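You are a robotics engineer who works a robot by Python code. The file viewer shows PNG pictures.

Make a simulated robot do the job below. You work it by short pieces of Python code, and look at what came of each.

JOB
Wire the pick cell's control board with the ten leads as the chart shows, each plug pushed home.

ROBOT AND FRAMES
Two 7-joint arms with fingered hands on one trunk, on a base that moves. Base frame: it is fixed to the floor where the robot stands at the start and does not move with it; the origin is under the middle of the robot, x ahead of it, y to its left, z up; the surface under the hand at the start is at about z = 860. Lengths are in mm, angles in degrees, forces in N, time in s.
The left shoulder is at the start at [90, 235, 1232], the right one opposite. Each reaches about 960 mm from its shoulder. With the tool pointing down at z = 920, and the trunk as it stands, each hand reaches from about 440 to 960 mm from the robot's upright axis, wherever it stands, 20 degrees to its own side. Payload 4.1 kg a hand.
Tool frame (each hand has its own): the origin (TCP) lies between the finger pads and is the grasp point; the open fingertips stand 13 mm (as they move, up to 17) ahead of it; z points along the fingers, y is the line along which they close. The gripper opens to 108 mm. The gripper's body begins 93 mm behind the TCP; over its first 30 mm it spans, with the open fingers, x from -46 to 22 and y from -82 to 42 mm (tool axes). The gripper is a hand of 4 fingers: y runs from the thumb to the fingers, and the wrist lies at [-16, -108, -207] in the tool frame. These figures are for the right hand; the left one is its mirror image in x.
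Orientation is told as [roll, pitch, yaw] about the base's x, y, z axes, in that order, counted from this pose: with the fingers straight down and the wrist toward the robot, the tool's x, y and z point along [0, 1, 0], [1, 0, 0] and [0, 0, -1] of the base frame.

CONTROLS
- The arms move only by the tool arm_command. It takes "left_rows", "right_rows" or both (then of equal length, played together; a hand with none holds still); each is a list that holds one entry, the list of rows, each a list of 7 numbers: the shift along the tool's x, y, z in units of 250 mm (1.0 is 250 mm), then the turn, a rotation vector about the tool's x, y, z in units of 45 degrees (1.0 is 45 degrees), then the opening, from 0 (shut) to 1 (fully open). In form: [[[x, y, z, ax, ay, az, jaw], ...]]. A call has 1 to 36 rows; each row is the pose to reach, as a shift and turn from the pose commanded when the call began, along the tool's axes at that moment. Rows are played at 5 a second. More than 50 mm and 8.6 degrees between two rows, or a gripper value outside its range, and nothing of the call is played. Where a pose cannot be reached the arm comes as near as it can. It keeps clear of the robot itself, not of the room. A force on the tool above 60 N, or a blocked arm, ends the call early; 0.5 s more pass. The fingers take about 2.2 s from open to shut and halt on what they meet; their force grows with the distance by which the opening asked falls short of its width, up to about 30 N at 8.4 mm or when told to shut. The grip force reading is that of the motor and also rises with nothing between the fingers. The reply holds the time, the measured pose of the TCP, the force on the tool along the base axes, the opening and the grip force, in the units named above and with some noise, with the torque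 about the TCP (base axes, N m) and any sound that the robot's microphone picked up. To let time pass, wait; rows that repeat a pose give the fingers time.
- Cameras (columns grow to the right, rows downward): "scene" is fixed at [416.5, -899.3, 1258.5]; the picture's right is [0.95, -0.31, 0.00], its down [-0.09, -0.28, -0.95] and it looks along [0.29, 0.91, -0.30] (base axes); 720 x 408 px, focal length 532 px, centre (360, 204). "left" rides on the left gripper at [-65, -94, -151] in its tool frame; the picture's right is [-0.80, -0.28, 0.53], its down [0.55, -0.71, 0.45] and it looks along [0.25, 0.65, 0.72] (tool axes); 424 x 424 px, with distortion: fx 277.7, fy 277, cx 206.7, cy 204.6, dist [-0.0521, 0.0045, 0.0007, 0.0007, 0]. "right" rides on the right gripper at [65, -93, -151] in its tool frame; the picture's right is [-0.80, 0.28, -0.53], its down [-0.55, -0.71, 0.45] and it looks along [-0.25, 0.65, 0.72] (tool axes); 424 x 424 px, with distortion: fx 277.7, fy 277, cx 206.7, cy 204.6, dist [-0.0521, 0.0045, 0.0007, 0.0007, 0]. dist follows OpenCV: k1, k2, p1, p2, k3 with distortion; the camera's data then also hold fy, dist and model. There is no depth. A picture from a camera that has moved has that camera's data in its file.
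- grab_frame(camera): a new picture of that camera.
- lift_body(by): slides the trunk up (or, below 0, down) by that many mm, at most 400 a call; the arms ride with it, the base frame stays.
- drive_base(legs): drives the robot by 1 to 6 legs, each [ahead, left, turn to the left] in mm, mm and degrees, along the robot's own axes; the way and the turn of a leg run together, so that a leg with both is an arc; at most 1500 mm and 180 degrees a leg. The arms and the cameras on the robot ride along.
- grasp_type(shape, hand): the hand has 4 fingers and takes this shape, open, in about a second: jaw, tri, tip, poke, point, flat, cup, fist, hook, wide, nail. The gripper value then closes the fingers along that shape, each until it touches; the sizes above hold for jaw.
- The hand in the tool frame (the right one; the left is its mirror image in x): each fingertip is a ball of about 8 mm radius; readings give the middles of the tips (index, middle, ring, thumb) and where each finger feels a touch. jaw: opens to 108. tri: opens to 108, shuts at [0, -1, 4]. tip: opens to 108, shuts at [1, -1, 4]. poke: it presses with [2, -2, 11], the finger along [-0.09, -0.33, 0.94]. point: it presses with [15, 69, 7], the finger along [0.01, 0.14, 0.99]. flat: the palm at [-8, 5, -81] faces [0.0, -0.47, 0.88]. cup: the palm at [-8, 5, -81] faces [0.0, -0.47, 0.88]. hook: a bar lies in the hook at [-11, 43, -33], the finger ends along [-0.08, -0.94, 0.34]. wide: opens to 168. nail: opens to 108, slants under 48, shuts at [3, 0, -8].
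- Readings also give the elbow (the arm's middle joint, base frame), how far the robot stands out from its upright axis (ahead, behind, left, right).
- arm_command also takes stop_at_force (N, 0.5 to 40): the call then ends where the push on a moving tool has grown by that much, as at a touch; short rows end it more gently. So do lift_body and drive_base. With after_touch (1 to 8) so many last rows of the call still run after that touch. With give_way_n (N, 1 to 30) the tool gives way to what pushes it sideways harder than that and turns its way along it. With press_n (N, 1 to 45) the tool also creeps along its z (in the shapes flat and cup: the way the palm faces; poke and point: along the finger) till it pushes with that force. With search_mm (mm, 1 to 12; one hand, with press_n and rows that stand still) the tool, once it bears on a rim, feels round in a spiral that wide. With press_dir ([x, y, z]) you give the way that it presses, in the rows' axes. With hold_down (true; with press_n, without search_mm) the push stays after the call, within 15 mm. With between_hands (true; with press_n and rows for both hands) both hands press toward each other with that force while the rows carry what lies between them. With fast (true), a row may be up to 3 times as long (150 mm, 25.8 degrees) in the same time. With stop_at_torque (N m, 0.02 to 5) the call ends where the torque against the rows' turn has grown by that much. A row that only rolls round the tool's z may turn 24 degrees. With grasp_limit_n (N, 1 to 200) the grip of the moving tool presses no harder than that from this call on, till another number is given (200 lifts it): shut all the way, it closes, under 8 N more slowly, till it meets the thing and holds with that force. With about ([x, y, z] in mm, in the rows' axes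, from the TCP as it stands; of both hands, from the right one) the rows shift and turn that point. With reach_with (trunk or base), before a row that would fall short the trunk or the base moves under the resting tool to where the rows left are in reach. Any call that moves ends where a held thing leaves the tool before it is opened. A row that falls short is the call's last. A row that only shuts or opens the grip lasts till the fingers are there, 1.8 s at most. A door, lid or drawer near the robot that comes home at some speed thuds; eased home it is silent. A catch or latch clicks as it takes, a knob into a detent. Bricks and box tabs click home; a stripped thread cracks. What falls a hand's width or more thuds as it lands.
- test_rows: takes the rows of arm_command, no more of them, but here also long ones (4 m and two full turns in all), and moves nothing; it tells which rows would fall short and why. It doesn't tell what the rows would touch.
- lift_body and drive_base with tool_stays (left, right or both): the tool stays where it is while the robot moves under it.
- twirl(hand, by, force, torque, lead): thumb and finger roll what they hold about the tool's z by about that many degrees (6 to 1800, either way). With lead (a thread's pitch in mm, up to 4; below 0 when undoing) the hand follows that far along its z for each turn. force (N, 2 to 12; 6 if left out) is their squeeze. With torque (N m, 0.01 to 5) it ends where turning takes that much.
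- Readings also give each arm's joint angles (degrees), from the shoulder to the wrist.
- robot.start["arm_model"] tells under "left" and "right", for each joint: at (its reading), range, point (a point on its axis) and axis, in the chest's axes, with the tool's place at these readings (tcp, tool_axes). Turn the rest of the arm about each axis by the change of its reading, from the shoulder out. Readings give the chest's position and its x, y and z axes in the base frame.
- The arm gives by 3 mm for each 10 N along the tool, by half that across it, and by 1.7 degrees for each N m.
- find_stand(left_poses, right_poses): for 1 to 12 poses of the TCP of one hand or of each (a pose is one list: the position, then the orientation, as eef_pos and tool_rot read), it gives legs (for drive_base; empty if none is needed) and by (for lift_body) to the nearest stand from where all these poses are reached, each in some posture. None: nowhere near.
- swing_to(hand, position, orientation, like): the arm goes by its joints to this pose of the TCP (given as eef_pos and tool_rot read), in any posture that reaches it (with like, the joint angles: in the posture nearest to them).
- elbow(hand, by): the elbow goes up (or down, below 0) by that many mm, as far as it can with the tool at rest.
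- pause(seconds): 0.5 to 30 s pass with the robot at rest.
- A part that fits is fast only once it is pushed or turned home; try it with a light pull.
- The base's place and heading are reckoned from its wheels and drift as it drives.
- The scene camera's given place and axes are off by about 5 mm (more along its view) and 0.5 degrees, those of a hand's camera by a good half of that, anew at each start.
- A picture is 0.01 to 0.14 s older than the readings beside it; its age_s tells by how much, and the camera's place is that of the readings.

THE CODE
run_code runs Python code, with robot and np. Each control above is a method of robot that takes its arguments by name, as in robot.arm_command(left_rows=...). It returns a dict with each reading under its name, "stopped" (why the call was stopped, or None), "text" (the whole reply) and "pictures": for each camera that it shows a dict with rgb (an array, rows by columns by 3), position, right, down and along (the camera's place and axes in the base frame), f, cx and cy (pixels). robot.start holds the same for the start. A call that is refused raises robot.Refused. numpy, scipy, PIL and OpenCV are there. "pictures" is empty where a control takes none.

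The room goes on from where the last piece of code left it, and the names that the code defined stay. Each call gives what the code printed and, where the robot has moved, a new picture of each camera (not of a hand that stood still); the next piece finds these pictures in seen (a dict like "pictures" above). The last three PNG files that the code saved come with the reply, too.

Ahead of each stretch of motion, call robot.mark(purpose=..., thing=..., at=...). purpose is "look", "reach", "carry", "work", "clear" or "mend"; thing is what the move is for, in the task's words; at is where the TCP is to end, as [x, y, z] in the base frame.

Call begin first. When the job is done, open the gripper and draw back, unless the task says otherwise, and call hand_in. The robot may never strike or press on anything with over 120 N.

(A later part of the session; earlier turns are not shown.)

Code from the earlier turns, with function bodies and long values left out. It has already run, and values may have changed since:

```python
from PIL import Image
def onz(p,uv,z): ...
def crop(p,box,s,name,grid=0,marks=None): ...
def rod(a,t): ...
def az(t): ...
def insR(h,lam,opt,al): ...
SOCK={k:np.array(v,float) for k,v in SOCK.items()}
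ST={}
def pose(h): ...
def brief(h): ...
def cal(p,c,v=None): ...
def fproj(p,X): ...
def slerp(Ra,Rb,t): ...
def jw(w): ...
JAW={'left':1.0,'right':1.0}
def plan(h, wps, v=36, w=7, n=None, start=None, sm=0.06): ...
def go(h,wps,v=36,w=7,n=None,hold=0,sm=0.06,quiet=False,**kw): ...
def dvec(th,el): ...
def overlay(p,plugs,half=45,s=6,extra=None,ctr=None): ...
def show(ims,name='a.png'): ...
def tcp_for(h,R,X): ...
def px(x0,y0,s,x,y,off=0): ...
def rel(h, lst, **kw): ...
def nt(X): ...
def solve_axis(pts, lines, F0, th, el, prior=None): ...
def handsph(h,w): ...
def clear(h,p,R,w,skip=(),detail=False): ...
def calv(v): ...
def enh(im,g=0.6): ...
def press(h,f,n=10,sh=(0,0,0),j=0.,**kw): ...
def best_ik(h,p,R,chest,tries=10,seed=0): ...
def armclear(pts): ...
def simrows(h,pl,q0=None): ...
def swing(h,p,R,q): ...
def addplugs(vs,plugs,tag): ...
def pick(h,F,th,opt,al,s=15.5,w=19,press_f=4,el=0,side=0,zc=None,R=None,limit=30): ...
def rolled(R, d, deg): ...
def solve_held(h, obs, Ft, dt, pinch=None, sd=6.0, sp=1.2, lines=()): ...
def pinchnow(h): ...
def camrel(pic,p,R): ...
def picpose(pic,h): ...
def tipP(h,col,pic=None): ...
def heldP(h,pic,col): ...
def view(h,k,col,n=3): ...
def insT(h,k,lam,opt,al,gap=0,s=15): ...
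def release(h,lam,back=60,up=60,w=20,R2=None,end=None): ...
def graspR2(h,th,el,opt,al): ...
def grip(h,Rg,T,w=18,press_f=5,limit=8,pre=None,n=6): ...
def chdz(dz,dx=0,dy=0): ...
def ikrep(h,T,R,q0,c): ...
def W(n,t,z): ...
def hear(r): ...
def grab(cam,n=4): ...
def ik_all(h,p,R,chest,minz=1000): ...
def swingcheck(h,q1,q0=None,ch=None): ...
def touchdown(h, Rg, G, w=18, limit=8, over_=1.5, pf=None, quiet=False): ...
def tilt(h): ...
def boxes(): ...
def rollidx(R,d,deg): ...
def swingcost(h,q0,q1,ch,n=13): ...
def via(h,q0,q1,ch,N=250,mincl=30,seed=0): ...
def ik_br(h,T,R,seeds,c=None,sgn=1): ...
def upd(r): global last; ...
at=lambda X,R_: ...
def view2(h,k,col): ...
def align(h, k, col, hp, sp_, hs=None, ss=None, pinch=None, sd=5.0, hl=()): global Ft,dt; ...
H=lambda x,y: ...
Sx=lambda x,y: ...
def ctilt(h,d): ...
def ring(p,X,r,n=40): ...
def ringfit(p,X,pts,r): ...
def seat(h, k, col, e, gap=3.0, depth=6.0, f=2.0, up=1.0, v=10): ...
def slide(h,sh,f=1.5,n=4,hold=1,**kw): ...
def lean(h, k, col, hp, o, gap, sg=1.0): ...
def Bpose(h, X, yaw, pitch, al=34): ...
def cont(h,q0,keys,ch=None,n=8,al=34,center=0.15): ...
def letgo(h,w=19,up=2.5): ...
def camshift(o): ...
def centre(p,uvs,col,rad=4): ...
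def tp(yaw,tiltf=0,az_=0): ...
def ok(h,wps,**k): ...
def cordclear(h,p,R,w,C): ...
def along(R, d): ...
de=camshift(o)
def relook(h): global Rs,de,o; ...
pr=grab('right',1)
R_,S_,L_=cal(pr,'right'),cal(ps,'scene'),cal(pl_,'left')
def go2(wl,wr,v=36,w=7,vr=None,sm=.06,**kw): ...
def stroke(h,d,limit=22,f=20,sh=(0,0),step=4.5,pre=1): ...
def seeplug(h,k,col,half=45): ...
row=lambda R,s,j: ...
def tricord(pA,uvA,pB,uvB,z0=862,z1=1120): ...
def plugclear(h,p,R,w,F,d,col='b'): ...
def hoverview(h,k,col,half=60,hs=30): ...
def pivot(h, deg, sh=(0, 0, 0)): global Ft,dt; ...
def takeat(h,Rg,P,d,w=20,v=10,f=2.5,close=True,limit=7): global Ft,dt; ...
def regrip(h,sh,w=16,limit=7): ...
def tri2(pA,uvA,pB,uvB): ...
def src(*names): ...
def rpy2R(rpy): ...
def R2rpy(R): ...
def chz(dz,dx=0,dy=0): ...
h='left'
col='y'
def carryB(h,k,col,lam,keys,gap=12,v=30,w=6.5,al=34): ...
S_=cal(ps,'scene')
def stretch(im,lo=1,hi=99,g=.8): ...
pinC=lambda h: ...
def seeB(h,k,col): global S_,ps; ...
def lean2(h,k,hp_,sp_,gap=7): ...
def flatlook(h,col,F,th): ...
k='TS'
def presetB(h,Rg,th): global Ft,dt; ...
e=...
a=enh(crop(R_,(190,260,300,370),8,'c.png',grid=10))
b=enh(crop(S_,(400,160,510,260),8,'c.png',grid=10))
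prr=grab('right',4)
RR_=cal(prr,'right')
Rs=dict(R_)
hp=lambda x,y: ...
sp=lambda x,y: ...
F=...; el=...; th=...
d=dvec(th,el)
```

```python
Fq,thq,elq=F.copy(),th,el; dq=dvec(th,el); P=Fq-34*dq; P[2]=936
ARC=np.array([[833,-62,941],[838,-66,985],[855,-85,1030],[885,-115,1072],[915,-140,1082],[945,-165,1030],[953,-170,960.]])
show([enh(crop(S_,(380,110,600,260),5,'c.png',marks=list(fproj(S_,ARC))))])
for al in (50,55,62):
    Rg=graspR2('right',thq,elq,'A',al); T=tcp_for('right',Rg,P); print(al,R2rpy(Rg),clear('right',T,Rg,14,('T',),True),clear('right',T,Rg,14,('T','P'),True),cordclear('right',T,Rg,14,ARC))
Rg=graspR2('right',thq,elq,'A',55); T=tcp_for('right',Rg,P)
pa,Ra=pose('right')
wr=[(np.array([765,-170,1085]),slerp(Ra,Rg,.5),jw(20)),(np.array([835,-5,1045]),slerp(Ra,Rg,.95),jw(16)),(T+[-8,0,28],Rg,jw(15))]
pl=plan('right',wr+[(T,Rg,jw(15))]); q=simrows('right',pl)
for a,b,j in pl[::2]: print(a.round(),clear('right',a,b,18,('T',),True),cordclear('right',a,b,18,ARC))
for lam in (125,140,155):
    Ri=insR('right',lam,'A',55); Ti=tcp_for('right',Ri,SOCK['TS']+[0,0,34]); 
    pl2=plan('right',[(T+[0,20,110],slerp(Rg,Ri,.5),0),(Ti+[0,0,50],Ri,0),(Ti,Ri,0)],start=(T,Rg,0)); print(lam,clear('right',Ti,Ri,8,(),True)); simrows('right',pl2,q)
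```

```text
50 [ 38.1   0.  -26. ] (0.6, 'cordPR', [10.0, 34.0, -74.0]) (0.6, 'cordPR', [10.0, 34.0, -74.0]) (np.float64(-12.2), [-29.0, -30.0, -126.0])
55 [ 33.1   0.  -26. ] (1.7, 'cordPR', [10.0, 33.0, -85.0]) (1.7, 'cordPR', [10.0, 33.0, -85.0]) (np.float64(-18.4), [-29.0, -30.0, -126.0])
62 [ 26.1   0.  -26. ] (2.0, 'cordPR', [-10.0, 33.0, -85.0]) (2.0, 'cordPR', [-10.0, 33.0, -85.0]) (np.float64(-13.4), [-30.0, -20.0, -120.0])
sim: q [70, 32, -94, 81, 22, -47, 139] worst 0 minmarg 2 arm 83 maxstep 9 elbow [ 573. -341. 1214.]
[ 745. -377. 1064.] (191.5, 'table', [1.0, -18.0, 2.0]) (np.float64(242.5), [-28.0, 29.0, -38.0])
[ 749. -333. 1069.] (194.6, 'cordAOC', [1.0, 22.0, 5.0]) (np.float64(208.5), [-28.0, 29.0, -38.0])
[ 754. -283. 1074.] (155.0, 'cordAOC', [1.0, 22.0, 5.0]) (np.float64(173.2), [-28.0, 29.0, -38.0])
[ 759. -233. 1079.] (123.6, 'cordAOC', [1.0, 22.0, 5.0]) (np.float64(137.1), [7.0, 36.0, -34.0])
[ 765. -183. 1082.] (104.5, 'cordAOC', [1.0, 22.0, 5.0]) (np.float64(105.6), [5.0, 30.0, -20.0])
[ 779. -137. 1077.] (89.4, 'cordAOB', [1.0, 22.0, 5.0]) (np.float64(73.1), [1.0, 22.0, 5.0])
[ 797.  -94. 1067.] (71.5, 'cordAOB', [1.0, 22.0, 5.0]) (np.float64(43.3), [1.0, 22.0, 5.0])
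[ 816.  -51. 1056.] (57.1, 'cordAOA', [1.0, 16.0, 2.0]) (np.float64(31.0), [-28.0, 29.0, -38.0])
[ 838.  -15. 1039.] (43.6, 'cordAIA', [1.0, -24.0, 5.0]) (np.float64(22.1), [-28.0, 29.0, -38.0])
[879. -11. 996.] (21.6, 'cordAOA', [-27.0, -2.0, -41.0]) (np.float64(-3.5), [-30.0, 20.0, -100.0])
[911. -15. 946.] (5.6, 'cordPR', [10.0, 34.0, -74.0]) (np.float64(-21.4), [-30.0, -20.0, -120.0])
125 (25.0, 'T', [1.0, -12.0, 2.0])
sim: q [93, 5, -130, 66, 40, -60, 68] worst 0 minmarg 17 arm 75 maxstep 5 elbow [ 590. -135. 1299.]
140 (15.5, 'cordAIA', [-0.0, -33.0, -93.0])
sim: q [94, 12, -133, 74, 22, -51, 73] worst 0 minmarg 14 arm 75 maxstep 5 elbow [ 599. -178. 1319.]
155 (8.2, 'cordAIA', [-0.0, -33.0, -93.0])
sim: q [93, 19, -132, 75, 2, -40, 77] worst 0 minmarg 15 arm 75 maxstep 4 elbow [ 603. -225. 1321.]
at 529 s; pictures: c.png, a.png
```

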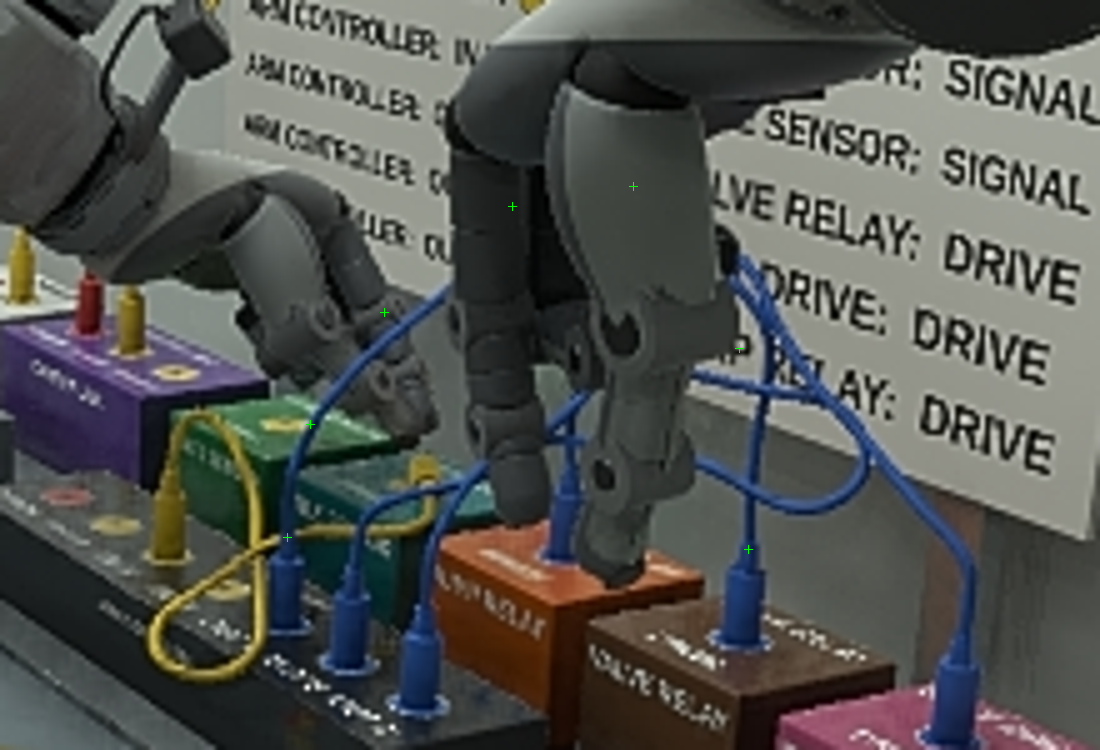

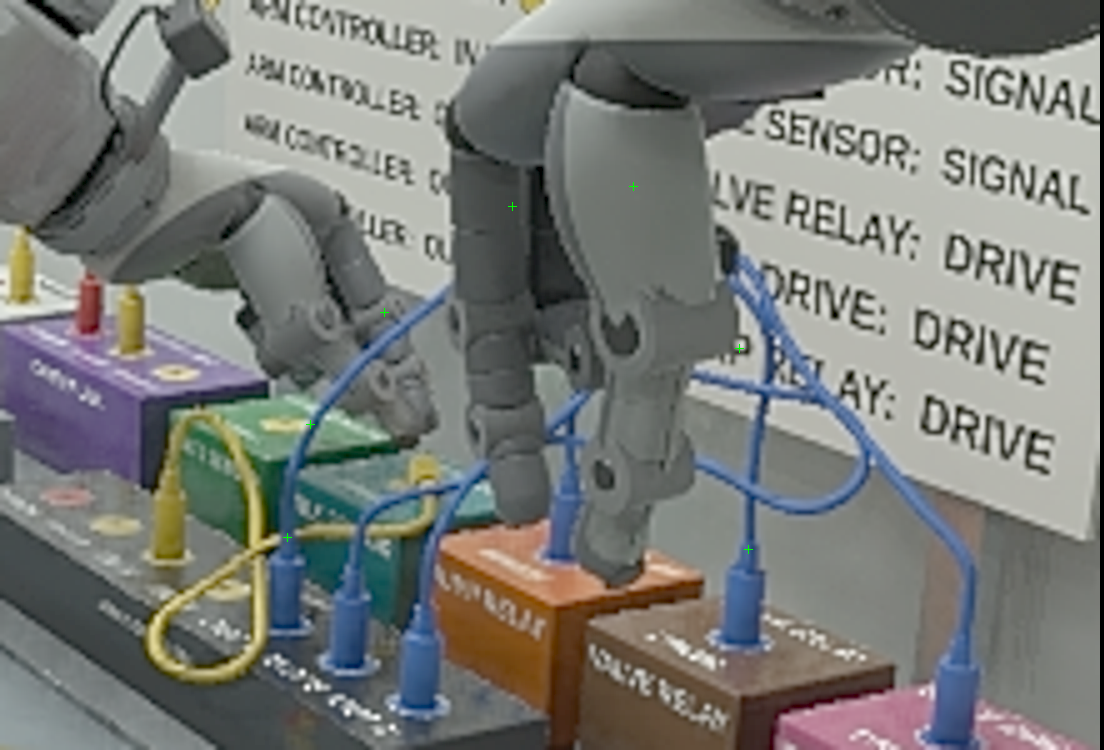

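```python
Rg=graspR2('right',thq,elq,'A',58); T=tcp_for('right',Rg,P)
pa,Ra=pose('right'); pb,Rb=pose('left')
wr=[(np.array([765,-190,1085]),slerp(Ra,Rg,.45),jw(20)),(np.array([835,10,1050]),slerp(Ra,Rg,.95),jw(16)),(np.array([895,12,995]),Rg,jw(15)),(T+[-4,4,26],Rg,jw(15))]
Tl,Rl=Bpose('left',[610,300,1000],138,50)
wl=[(pb-Rb[:,2]*70+[0,0,10],Rb,jw(20)),(np.array([740,200,1040]),slerp(Rb,Rl,.4),jw(20)),(Tl,Rl,jw(20))]
def handgap(wl,wr,v=36,w=7,vr=None):
    a,b=plan('left',wl,v=v,w=w),plan('right',wr,v=vr or v,w=w); n=max(len(a),len(b)); a=a+[a[-1]]*(n-len(a)); b=b+[b[-1]]*(n-len(b)); out=[]
    for (p1,R1,_),(p2,R2,_) in zip(a,b):
        A,B=handsph('left',20),handsph('right',20); X,Y=p1+A[:,:3]@R1.T,p2+B[:,:3]@R2.T
        out.append(round((np.linalg.norm(X[:,None]-Y[None],axis=2)-A[:,3:4]-B[:,3]).min()))
    return out
print(handgap(wl,wr)); simrows('left',plan('left',wl)); print(min((clear('left',a,b,20,('T',),True) for a,b,j in plan('left',wl)),key=lambda x:x[0]))
print(min((clear('right',a,b,16,('T',),True) for a,b,j in plan('right',wr)),key=lambda x:x[0]))
```

```text
[305, 295, 285, 280, 277, 277, 279, 284, 290, 293, 274, 257, 244, 231, 212, 192, 179, 178, 184, 195, 208, 214]
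sim: q [95, 64, -112, 124, -120, 84, -49] worst 0 minmarg 15 arm 84 maxstep 7 elbow [ 503.  472. 1420.]
(24.6, 'cordAIA', [2.0, -33.0, -68.0])
(9.5, 'cordPR', [-10.0, 32.0, -60.0])
at 529 s; pictures: none, as the robot has not moved
```

```python
robot.mark(purpose='mend',thing='second yellow lead, plug lying on TILE SENSOR',at=[float(x) for x in T])
if go2(wl,wr,stop_at_force=None,grasp_limit_n=7) if False else go2(wl,wr,grasp_limit_n=7):
    h='right'; relook(h)
    Pl=[(Fq,dq,'y')]; show([enh(overlay(Rs,Pl,half=60,s=7,ctr=Fq-18*dq,extra=[SOCK['TS']])),enh(overlay(S_,Pl,half=30,s=14,ctr=Fq-18*dq))])
```

```text
22 rows every row is in reach
t 534.5 left pos [609.0, 300.7, 1003.4] rot [6.2, 0.1, 48.1] F [-0.2, 0.1, 0.3] T [-0.02, 0.01, 0.01] open 19.1 grip 0.0 q [95.2, 63.6, -110.9, 124.8, -119.7, 85.4, -48.1] tips [-0.4, 17.0, 3.6] [1.3, -18.2, 2.9] stopped None
   >> left joints allow a turn about the tool's z of: [80.0, -260.0]
   >> right joints allow a turn about the tool's z of: [90.0, -120.0]
t 534.5 right pos [912.4, -12.5, 966.9] rot [30.2, 0.0, -25.7] F [-0.5, 0.8, -0.5] T [-0.04, 0.01, -0.03] open 13.8 grip 0.1 q [83.3, 33.5, -109.5, 85.6, 28.7, -45.0, 148.4] tips [0.7, 15.2, 3.9] [-0.5, -16.1, 3.6] stopped None
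   >> left joints allow a turn about the tool's z of: [80.0, -260.0]
   >> right joints allow a turn about the tool's z of: [90.0, -120.0]
right GS(0.6,-0.9|0.01)
de [-0.6  0.8  0.1]
at 535 s; pictures: scene, right, left, a.png
```

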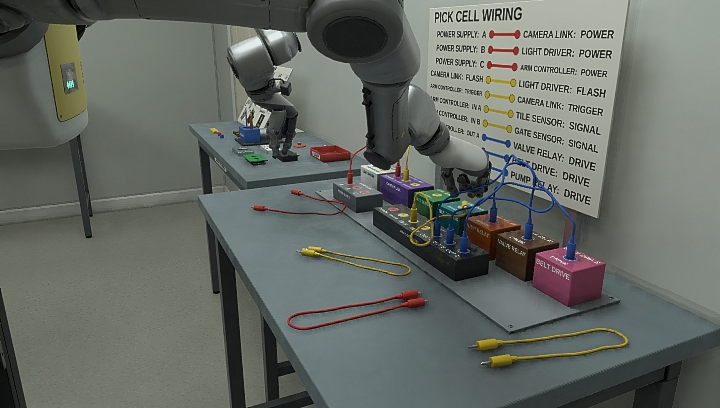

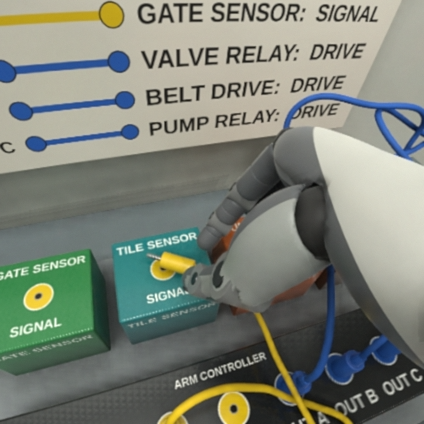

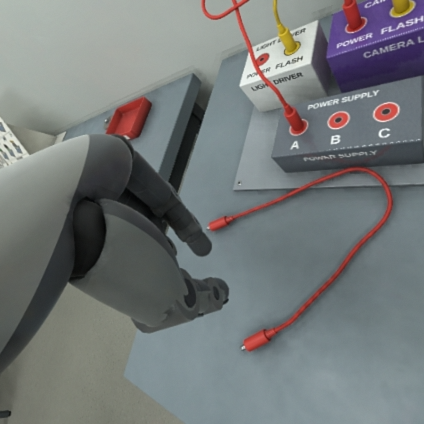

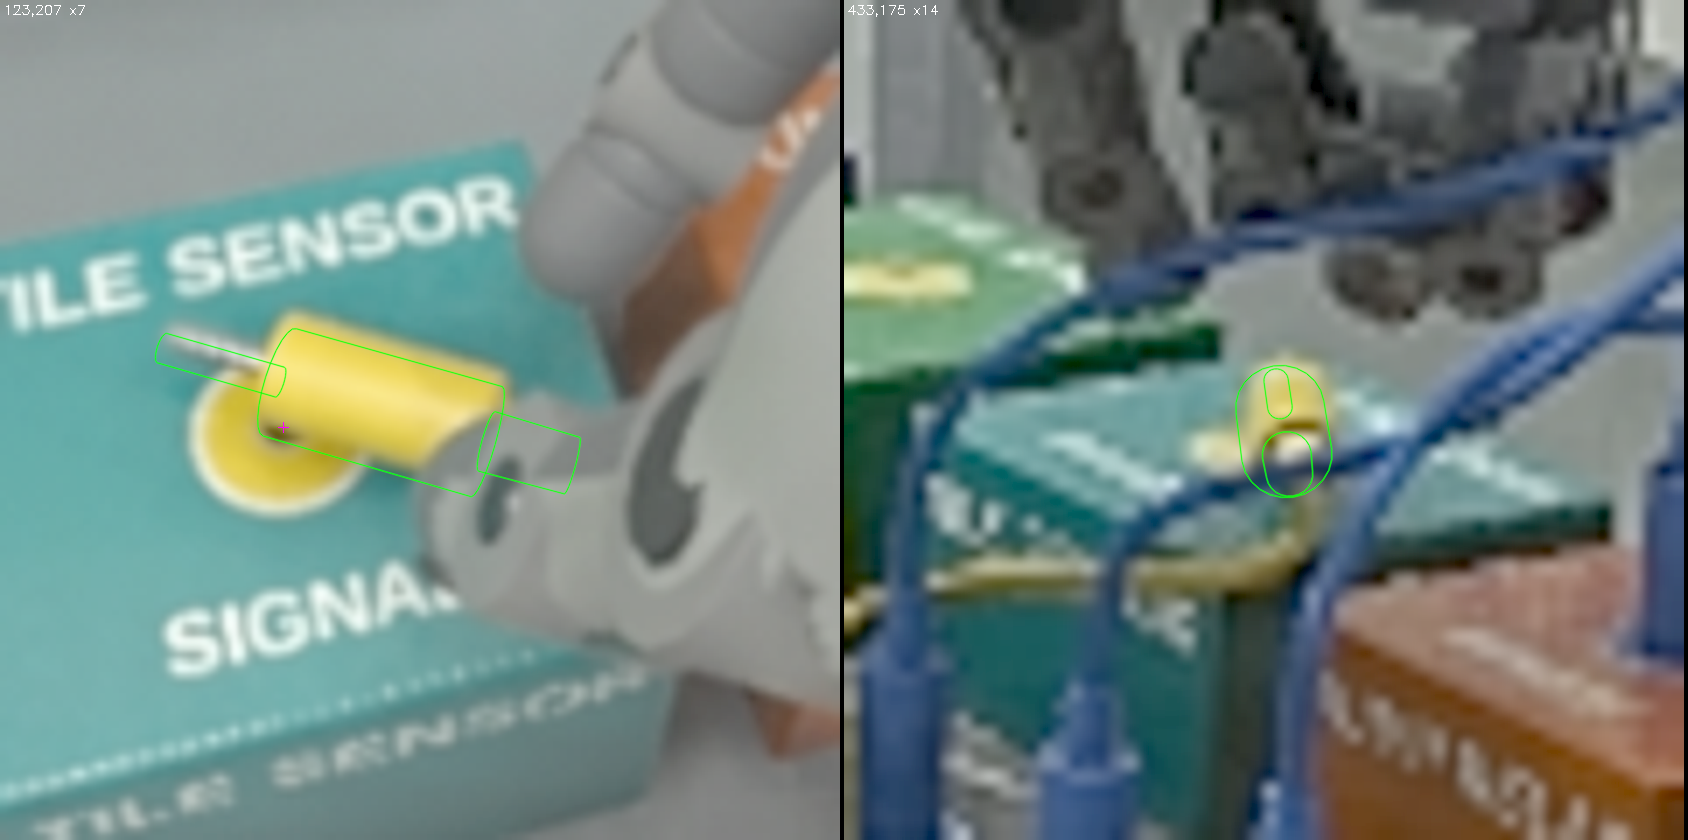

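```python
hp=lambda x,y:px(123,207,7,x,y); sp=lambda x,y:px(433,175,14,x,y,844)
F,th,el=solve_axis([(Rs,0,hp(276,371),.5),(Rs,14.7,hp(163,337),.7),(Rs,-25,hp(497,434),1.2),(S_,-25,sp(1290,447),.7)],[],Fq,thq,0,prior=lambda F,d:np.array([((F-12*d)[2]-933)/.5,d[2]/.04]))
d=dvec(th,el); P=F-33.5*d; print(P); P[2]=934.3
p,R=picpose(pr,h); pm,Rm=pose(h); Rg=graspR2(h,th,el,'A',58); T=tcp_for(h,Rg,P)+(pm-p-de)
go(h,[(T+[0,0,8],Rg,jw(15))],v=12,w=3,stop_at_force=3,quiet=True); print(pose(h)[0]-T,ST['stopped'])
if not ST['stopped']:
    rel(h,[([0,0,-z],jw(15)) for z in (2.5,4.5,6,7.5,9)],stop_at_force=1.8); print('down',pose(h)[0]-T,ST[h+'_ft_force'],ST['stopped'],ST[h+'_touch'])
dt=Rg.T@d; relook(h); Pl=[(F,d,'y')]; show([enh(overlay(Rs,Pl,half=60,s=7,ctr=F-18*d,extra=[SOCK['TS']])),enh(overlay(S_,Pl,half=30,s=14,ctr=F-18*d))])
p,R=picpose(pr,h); c=np.array(ST[h+'_fingertips']); print('tips rel to P',[(p+de+R@c[i]-P).round(1) for i in (0,3)],'lateral',[round((p+de+R@c[i]-P)@az(th-90),1) for i in (0,3)])
```

```text
F [931.8  18.1 933.1] th,el [63.9 -0.7] sd [0.5 0.3 0.7 1.7 2. ] res [ 0.8  0.2 -0.4 -0.1 -1.5 -0.1  0.4  1.   0.5 -0.3]
[917.  -12.  933.5]
[-0.6  2.   5.9] None
down [-0.1  3.5  4.2] [0.2, 0.0, 0.2] stopped in row 3 (right hand): the force on the tool changed by as much as was asked; the commanded pose now lies on the row's line, as far along as the tool got None
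right 
de [0. 0. 0.]
tips rel to P [array([15.4, -6. ,  5.1]), array([-13.2,   6.7,   4.6])] lateral [np.float64(16.5), np.float64(-14.8)]
at 538 s; pictures: scene, right, a.png
```

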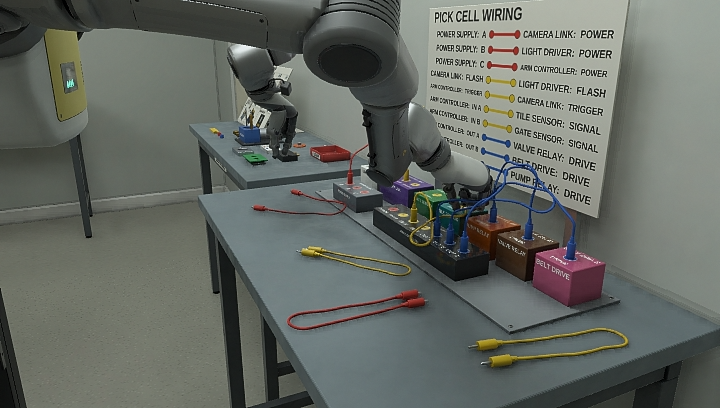

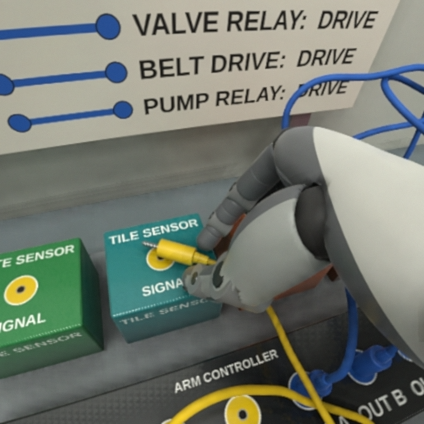

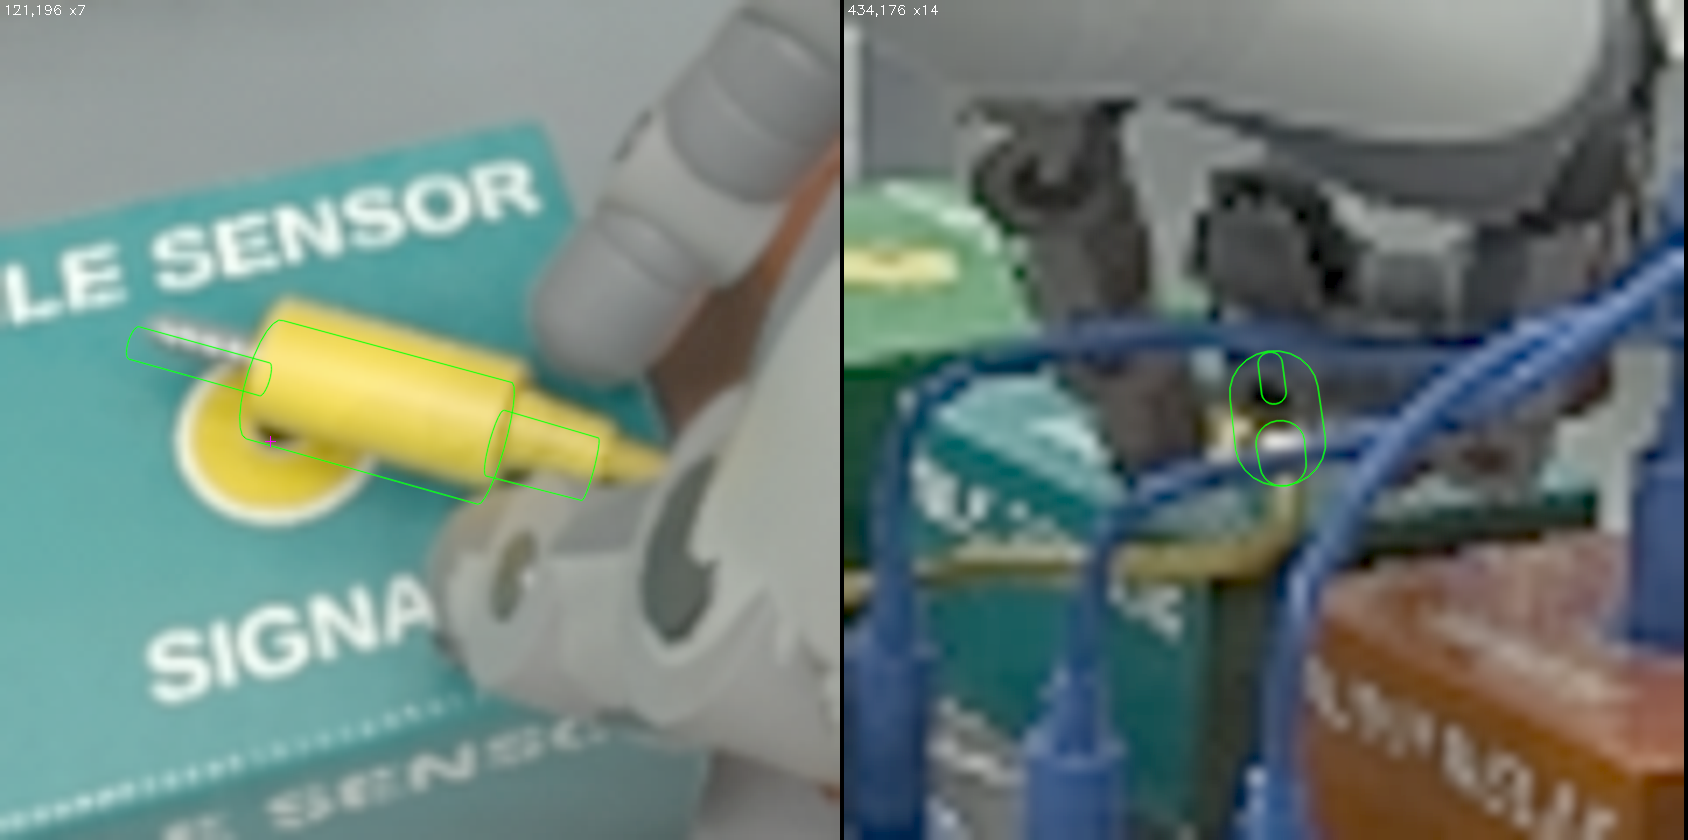

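```python
press(h,3.5,n=3,sh=-az(th)*1.0,grasp_limit_n=12); JAW[h]=0; ctilt(h,dt)
rel(h,[([0,0,3],0.),([0,0,8],0.),([0,0,12],0.)]); print(ST[h+'_touch']); ctilt(h,dt); brief(h)
relook(h); p,R=picpose(pr,h); Ft=np.array([.8,-.7,3.4])+dt*33.5; Pl=[(p+de+R@Ft,R@dt,'y')]
show([enh(overlay(Rs,Pl,half=60,s=7,extra=[SOCK['TS']])),enh(overlay(S_,Pl,half=30,s=14))])
```

```text
t 539.1 right pos [917.1, -13.4, 940.0] rot [31.0, -0.3, -26.1] F [-1.1, -1.5, 3.8] T [-0.04, -0.03, 0.01] open 0.2 grip 5.0 q [79.6, 31.9, -108.7, 81.7, 24.9, -43.8, 149.7] tips [0.8, 6.9, 4.4] [0.4, -6.6, 3.0] stopped None
   >> right_touch: [[0.8, 0.6, 7.8], -, -, [-0.5, -1.5, 8.1]]
   >> right joints allow a turn about the tool's z of: [90.0, -110.0]
moved [ 0.  -1.8  0. ]
tilt idx 25 thumb 43 mean 34 | axial 1.8 1.9 | touch dist 2.5 tips 13.6
None
no touch pair None
t 540.4 right pos [915.4, -13.5, 949.8] rot [31.1, -0.2, -26.2] F [0.0, -0.7, -0.1] T [-0.02, -0.02, 0.03] open 0.2 grip 11.8 q [80.5, 32.7, -108.3, 83.1, 25.9, -44.4, 149.0] tips [1.5, 2.6, 4.5] [2.2, -4.0, 2.9] stopped None
   >> right joints allow a turn about the tool's z of: [90.0, -110.0]
right GS(1.2,1.2|0.02)
de [-0.8 -0.8 -0.8]
at 543 s; pictures: scene, right, a.png
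```

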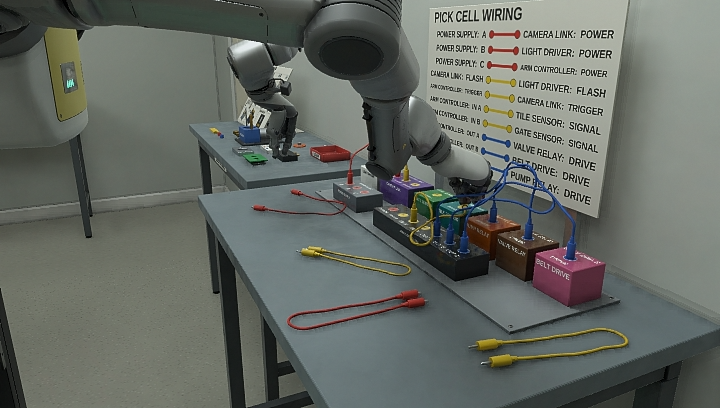

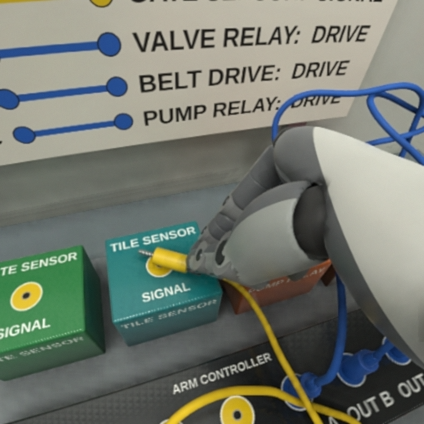

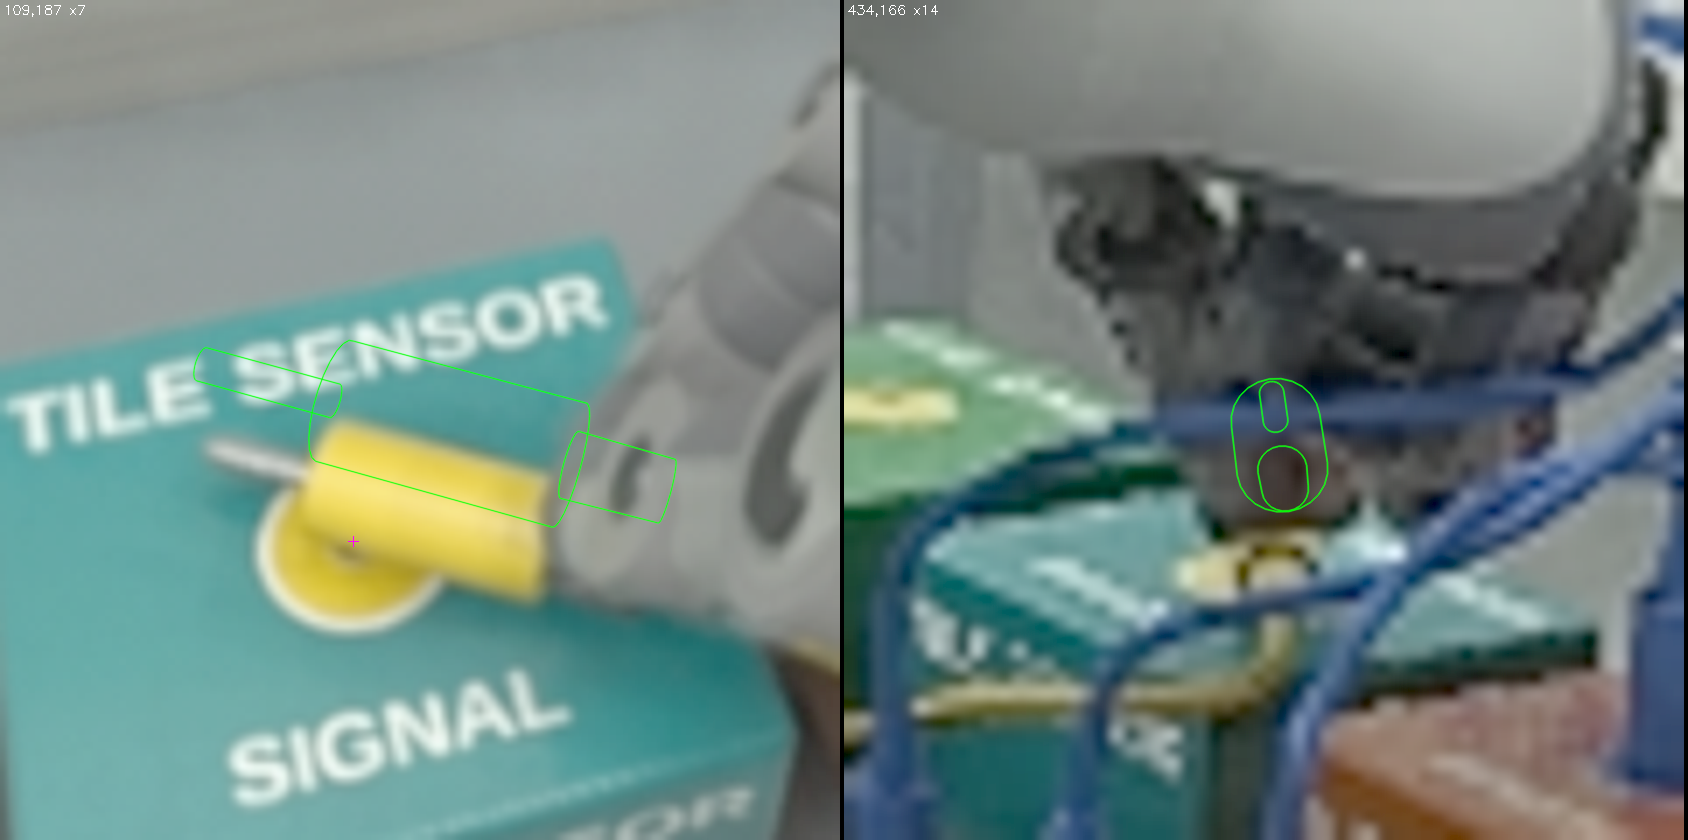

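```python
hp=lambda x,y:px(109,187,7,x,y); sp=lambda x,y:px(434,166,14,x,y,844)
F,th,el=solve_axis([(Rs,0,hp(318,477),.5),(Rs,14.7,hp(203,448),.7),(Rs,-25,hp(545,543),1.),(S_,-25,sp(1276,572),.7)],[],F,th,0,prior=lambda F,d:np.array([((F-12*d)[2]-933)/.5,d[2]/.04]))
d=dvec(th,el); print(nt(F),nt(F-14*d))
a=enh(crop(Rs,(200,250,340,424),5,'c.png',grid=10)); b=enh(crop(S_,(405,190,480,250),12,'c.png',grid=5)); show([a,b])
```

```text
F [932.7  20.8 932.8] th,el [63.7 -1.3] sd [0.5 0.3 0.6 1.5 1.8] res [ 1.1  0.7 -1.1 -0.7 -0.7 -0.4 -0.   0.5  0.1 -0.6]
[ 927.2 -103.1  932.8] [ 919.4 -114.7  933.1]
at 543 s; pictures: c.png, a.png
```

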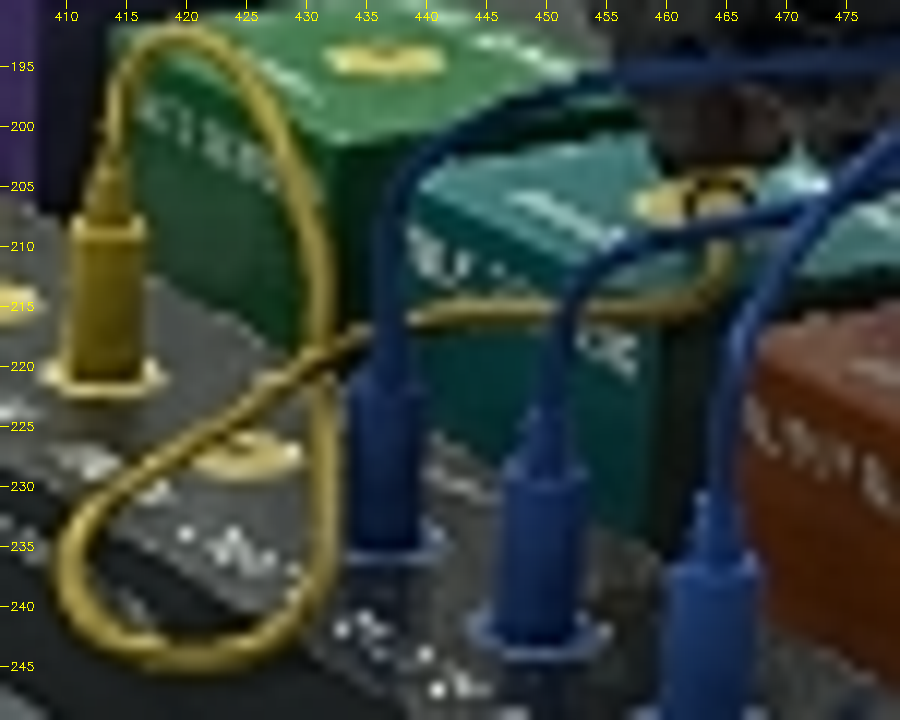

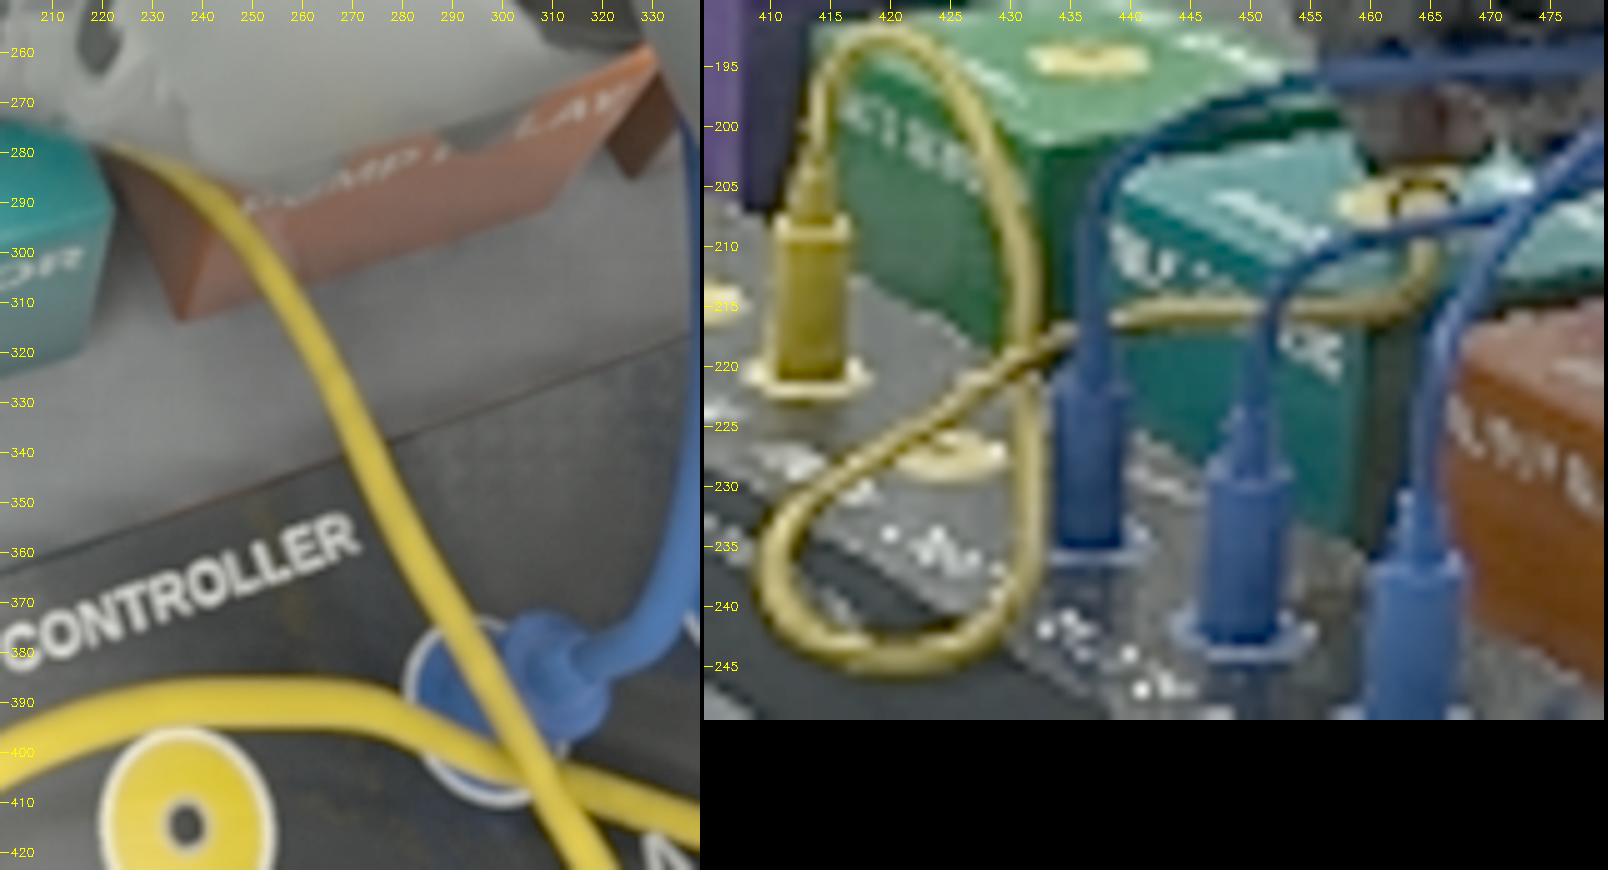

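```python
hp=lambda x,y:px(200,250,5,x,y); sp=lambda x,y:px(405,190,12,x,y,704)
A=[hp(*a) for a in [(160,165),(215,198),(262,255),(305,330),(345,405),(385,485),(440,585),(495,680),(550,790)]]
B=[sp(*a) for a in [(1424,250),(1418,290),(1385,311),(1320,312),(1250,308),(1180,310),(1120,320),(1050,342),(960,402),(870,455)]]
C=tri2(Rs,A,S_,B); print(np.array([nt(c) for c in C]).round(1)); print(np.degrees(np.arctan2(*(C[:-1]-C[1:])[:,1::-1].T)))
```

```text
[903.4 -32.7 929.9] d 0.0 range [[903.0, -32.0, 931.0], [904.0, -33.0, 929.0]]
[896.9 -39.1 930.8] d 0.0 range [[897.0, -39.0, 931.0], [897.0, -39.0, 930.0]]
[887.3 -43.1 931.9] d 0.1 range [[887.0, -43.0, 933.0], [888.0, -43.0, 931.0]]
[875.6 -45.4 934. ] d 0.0 range [[875.0, -45.0, 935.0], [876.0, -46.0, 933.0]]
[864.9 -46.9 936.3] d 0.0 range [[865.0, -47.0, 937.0], [865.0, -47.0, 935.0]]
[854.7 -48.4 937.6] d 0.1 range [[854.0, -48.0, 938.0], [855.0, -49.0, 937.0]]
[842.9 -51.1 938. ] d 0.1 range [[843.0, -51.0, 939.0], [843.0, -51.0, 938.0]]
[832.6 -54.1 937.4] d 0.1 range [[833.0, -54.0, 938.0], [833.0, -54.0, 937.0]]
[821.6 -57.2 934.7] d 0.1 range [[822.0, -57.0, 936.0], [822.0, -58.0, 934.0]]
[[ 891.1 -152.2  929.9]
 [ 883.8 -157.7  930.8]
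 [ 873.7 -160.4  931.9]
 [ 861.9 -161.1  934. ]
 [ 851.  -161.2  936.3]
 [ 840.7 -161.4  937.6]
 [ 828.7 -162.5  938. ]
 [ 818.1 -164.1  937.4]
 [ 806.8 -165.7  934.7]]
[44.4 22.8 10.9  8.3  8.4 12.8 16.4 15.6]
at 543 s; pictures: none, as the robot has not moved
```

```python
p,R=picpose(pr,h); pm,Rm=pose(h); off=pm-p-de
P=F-17.5*d; P[2]=936.8; Rg=graspR2(h,th,0,'A',58); T=tcp_for(h,Rg,P)+off
rel(h,[([0,0,3],jw(12)),([0,0,4],jw(20))],grasp_limit_n=7)
go(h,[(T+[0,0,11],Rg,jw(20)),(T+[0,0,3],Rg,jw(20))],v=12,w=3,stop_at_force=3,quiet=True); print(pose(h)[0]-T,ST['stopped'],ST[h+'_touch'])
press(h,2.5,n=3,grasp_limit_n=5); JAW[h]=0; dt=Rg.T@d; ctilt(h,dt)
relook(h); Pl=[(F,d,'y')]; show([enh(overlay(Rs,Pl,half=60,s=7,ctr=F-18*d,extra=[SOCK['TS']])),enh(overlay(S_,Pl,half=30,s=14,ctr=F-18*d))])
```

```text
[-0.6 -1.4  4.1] None None
t 549.6 right pos [923.6, 1.8, 940.3] rot [32.2, 0.0, -26.6] F [0.0, -0.4, 2.7] T [0.02, -0.01, 0.03] open 2.9 grip 5.4 q [79.2, 29.5, -107.8, 78.6, 25.7, -43.1, 149.5] tips [0.8, 11.0, 4.7] [1.0, -11.4, 3.8] stopped None
   >> right_touch: [[0.4, 6.1, 5.6], -, -, [-2.1, -4.4, 6.7]]
   >> right joints allow a turn about the tool's z of: [80.0, -110.0]
moved [ 0.1 -0.5  0.2]
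tilt idx 11 thumb 31 mean 21 | axial 0.2 -1.0 | touch dist 10.8 tips 22.4
right GS(-1.0,0.8|0.02)
de [ 1.  -0.9  0.1]
at 550 s; pictures: scene, right, a.png
```

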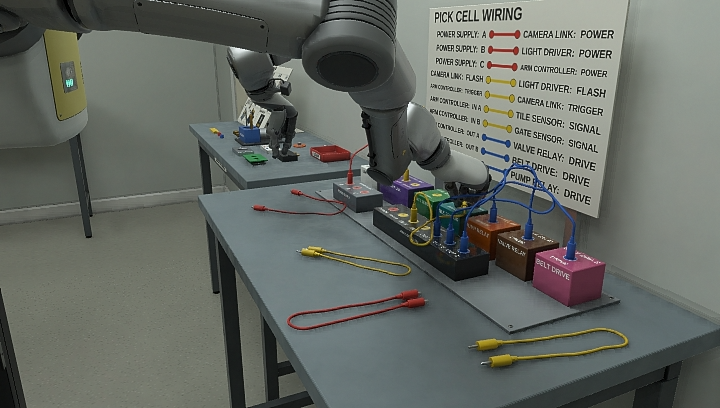

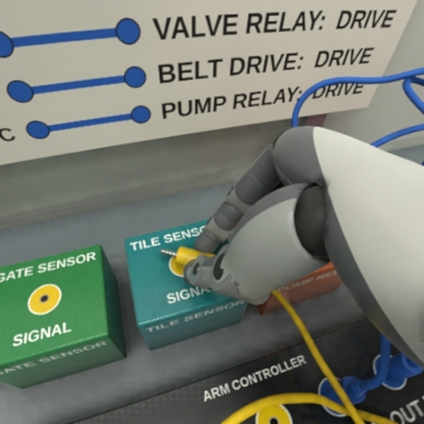

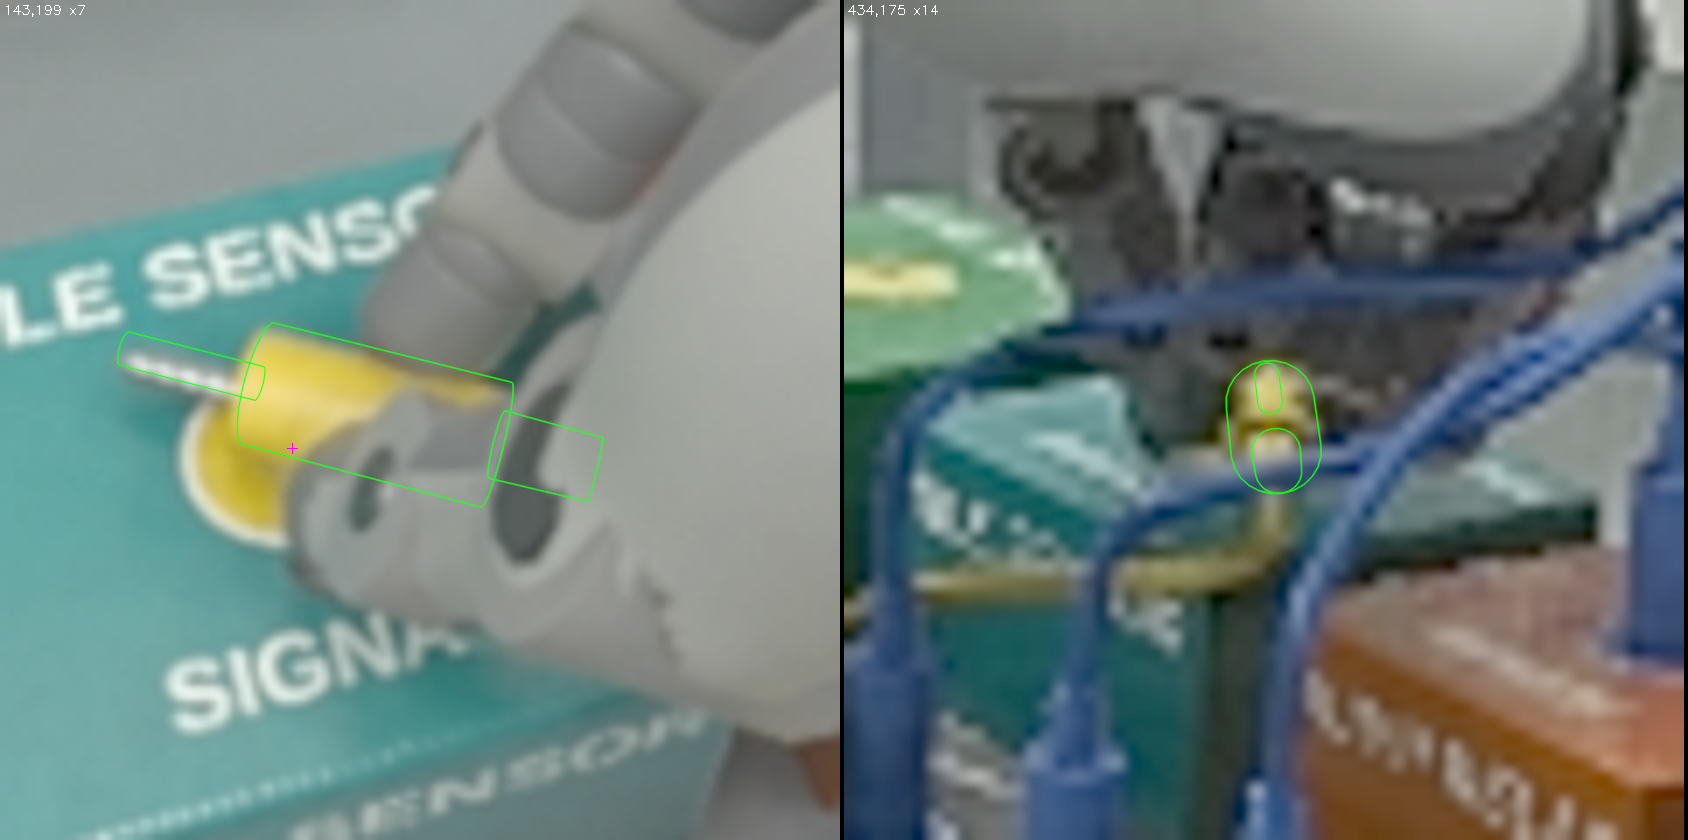

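```python
p,R=picpose(pr,h); c=np.array(ST[h+'_fingertips']); pc_=(c[0]+c[3])/2; Pn=p+de+R@pc_; print(nt(Pn))
tgt=W(890.5,-141.5,Pn[2]+1.2); pm,Rm=pose(h); R2=rod(np.array([0,0,1.]),np.radians(-5))@Rm
T=pm+Rm@pc_+(tgt-Pn)-R2@pc_
go(h,[(pm+[0,0,1.2],Rm,0.),(T,R2,0.)],v=7,w=3,stop_at_force=4); ctilt(h,dt)
relook(h); p,R=picpose(pr,h); Pn=p+de+R@pc_; print(nt(Pn)); d=R@dt; F=Pn+17.5*d-[0,0,4.5]
Pl=[(F,d,'y')]; cor=[W(886.3,-142.7,926.6),W(886.3,-160,926.6),W(886.3,-120,926.6),W(910,-142.7,926.6)]
show([enh(overlay(Rs,Pl,half=60,s=7,ctr=F-18*d,extra=cor)),enh(overlay(S_,Pl,half=30,s=14,ctr=F-18*d,extra=cor))])
```

```text
[ 918.4 -116.3  937. ]
t 551.8 right pos [900.5, -24.5, 941.5] rot [32.3, -0.1, -31.4] F [1.0, 1.0, 3.7] T [-0.01, -0.02, 0.04] open 2.5 grip 4.9 q [75.8, 34.1, -103.4, 86.9, 22.4, -52.1, 151.3] tips [0.8, 11.0, 4.7] [1.0, -11.4, 3.8] stopped None
   >> right_touch: [[-0.7, 5.7, 7.2], -, -, [-0.8, -4.7, 6.0]]
   >> right joints allow a turn about the tool's z of: [110.0, -130.0]
   err [1.4 2.2 0. ] ang 0.2
tilt idx 29 thumb 23 mean 26 | axial 0.1 -0.3 | touch dist 10.5 tips 22.4
right TS(0.2,0.0|0.01)
de [-0.1  0.  -0.1]
[ 890.9 -142.1  938.1]
at 552 s; pictures: scene, right, a.png
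```

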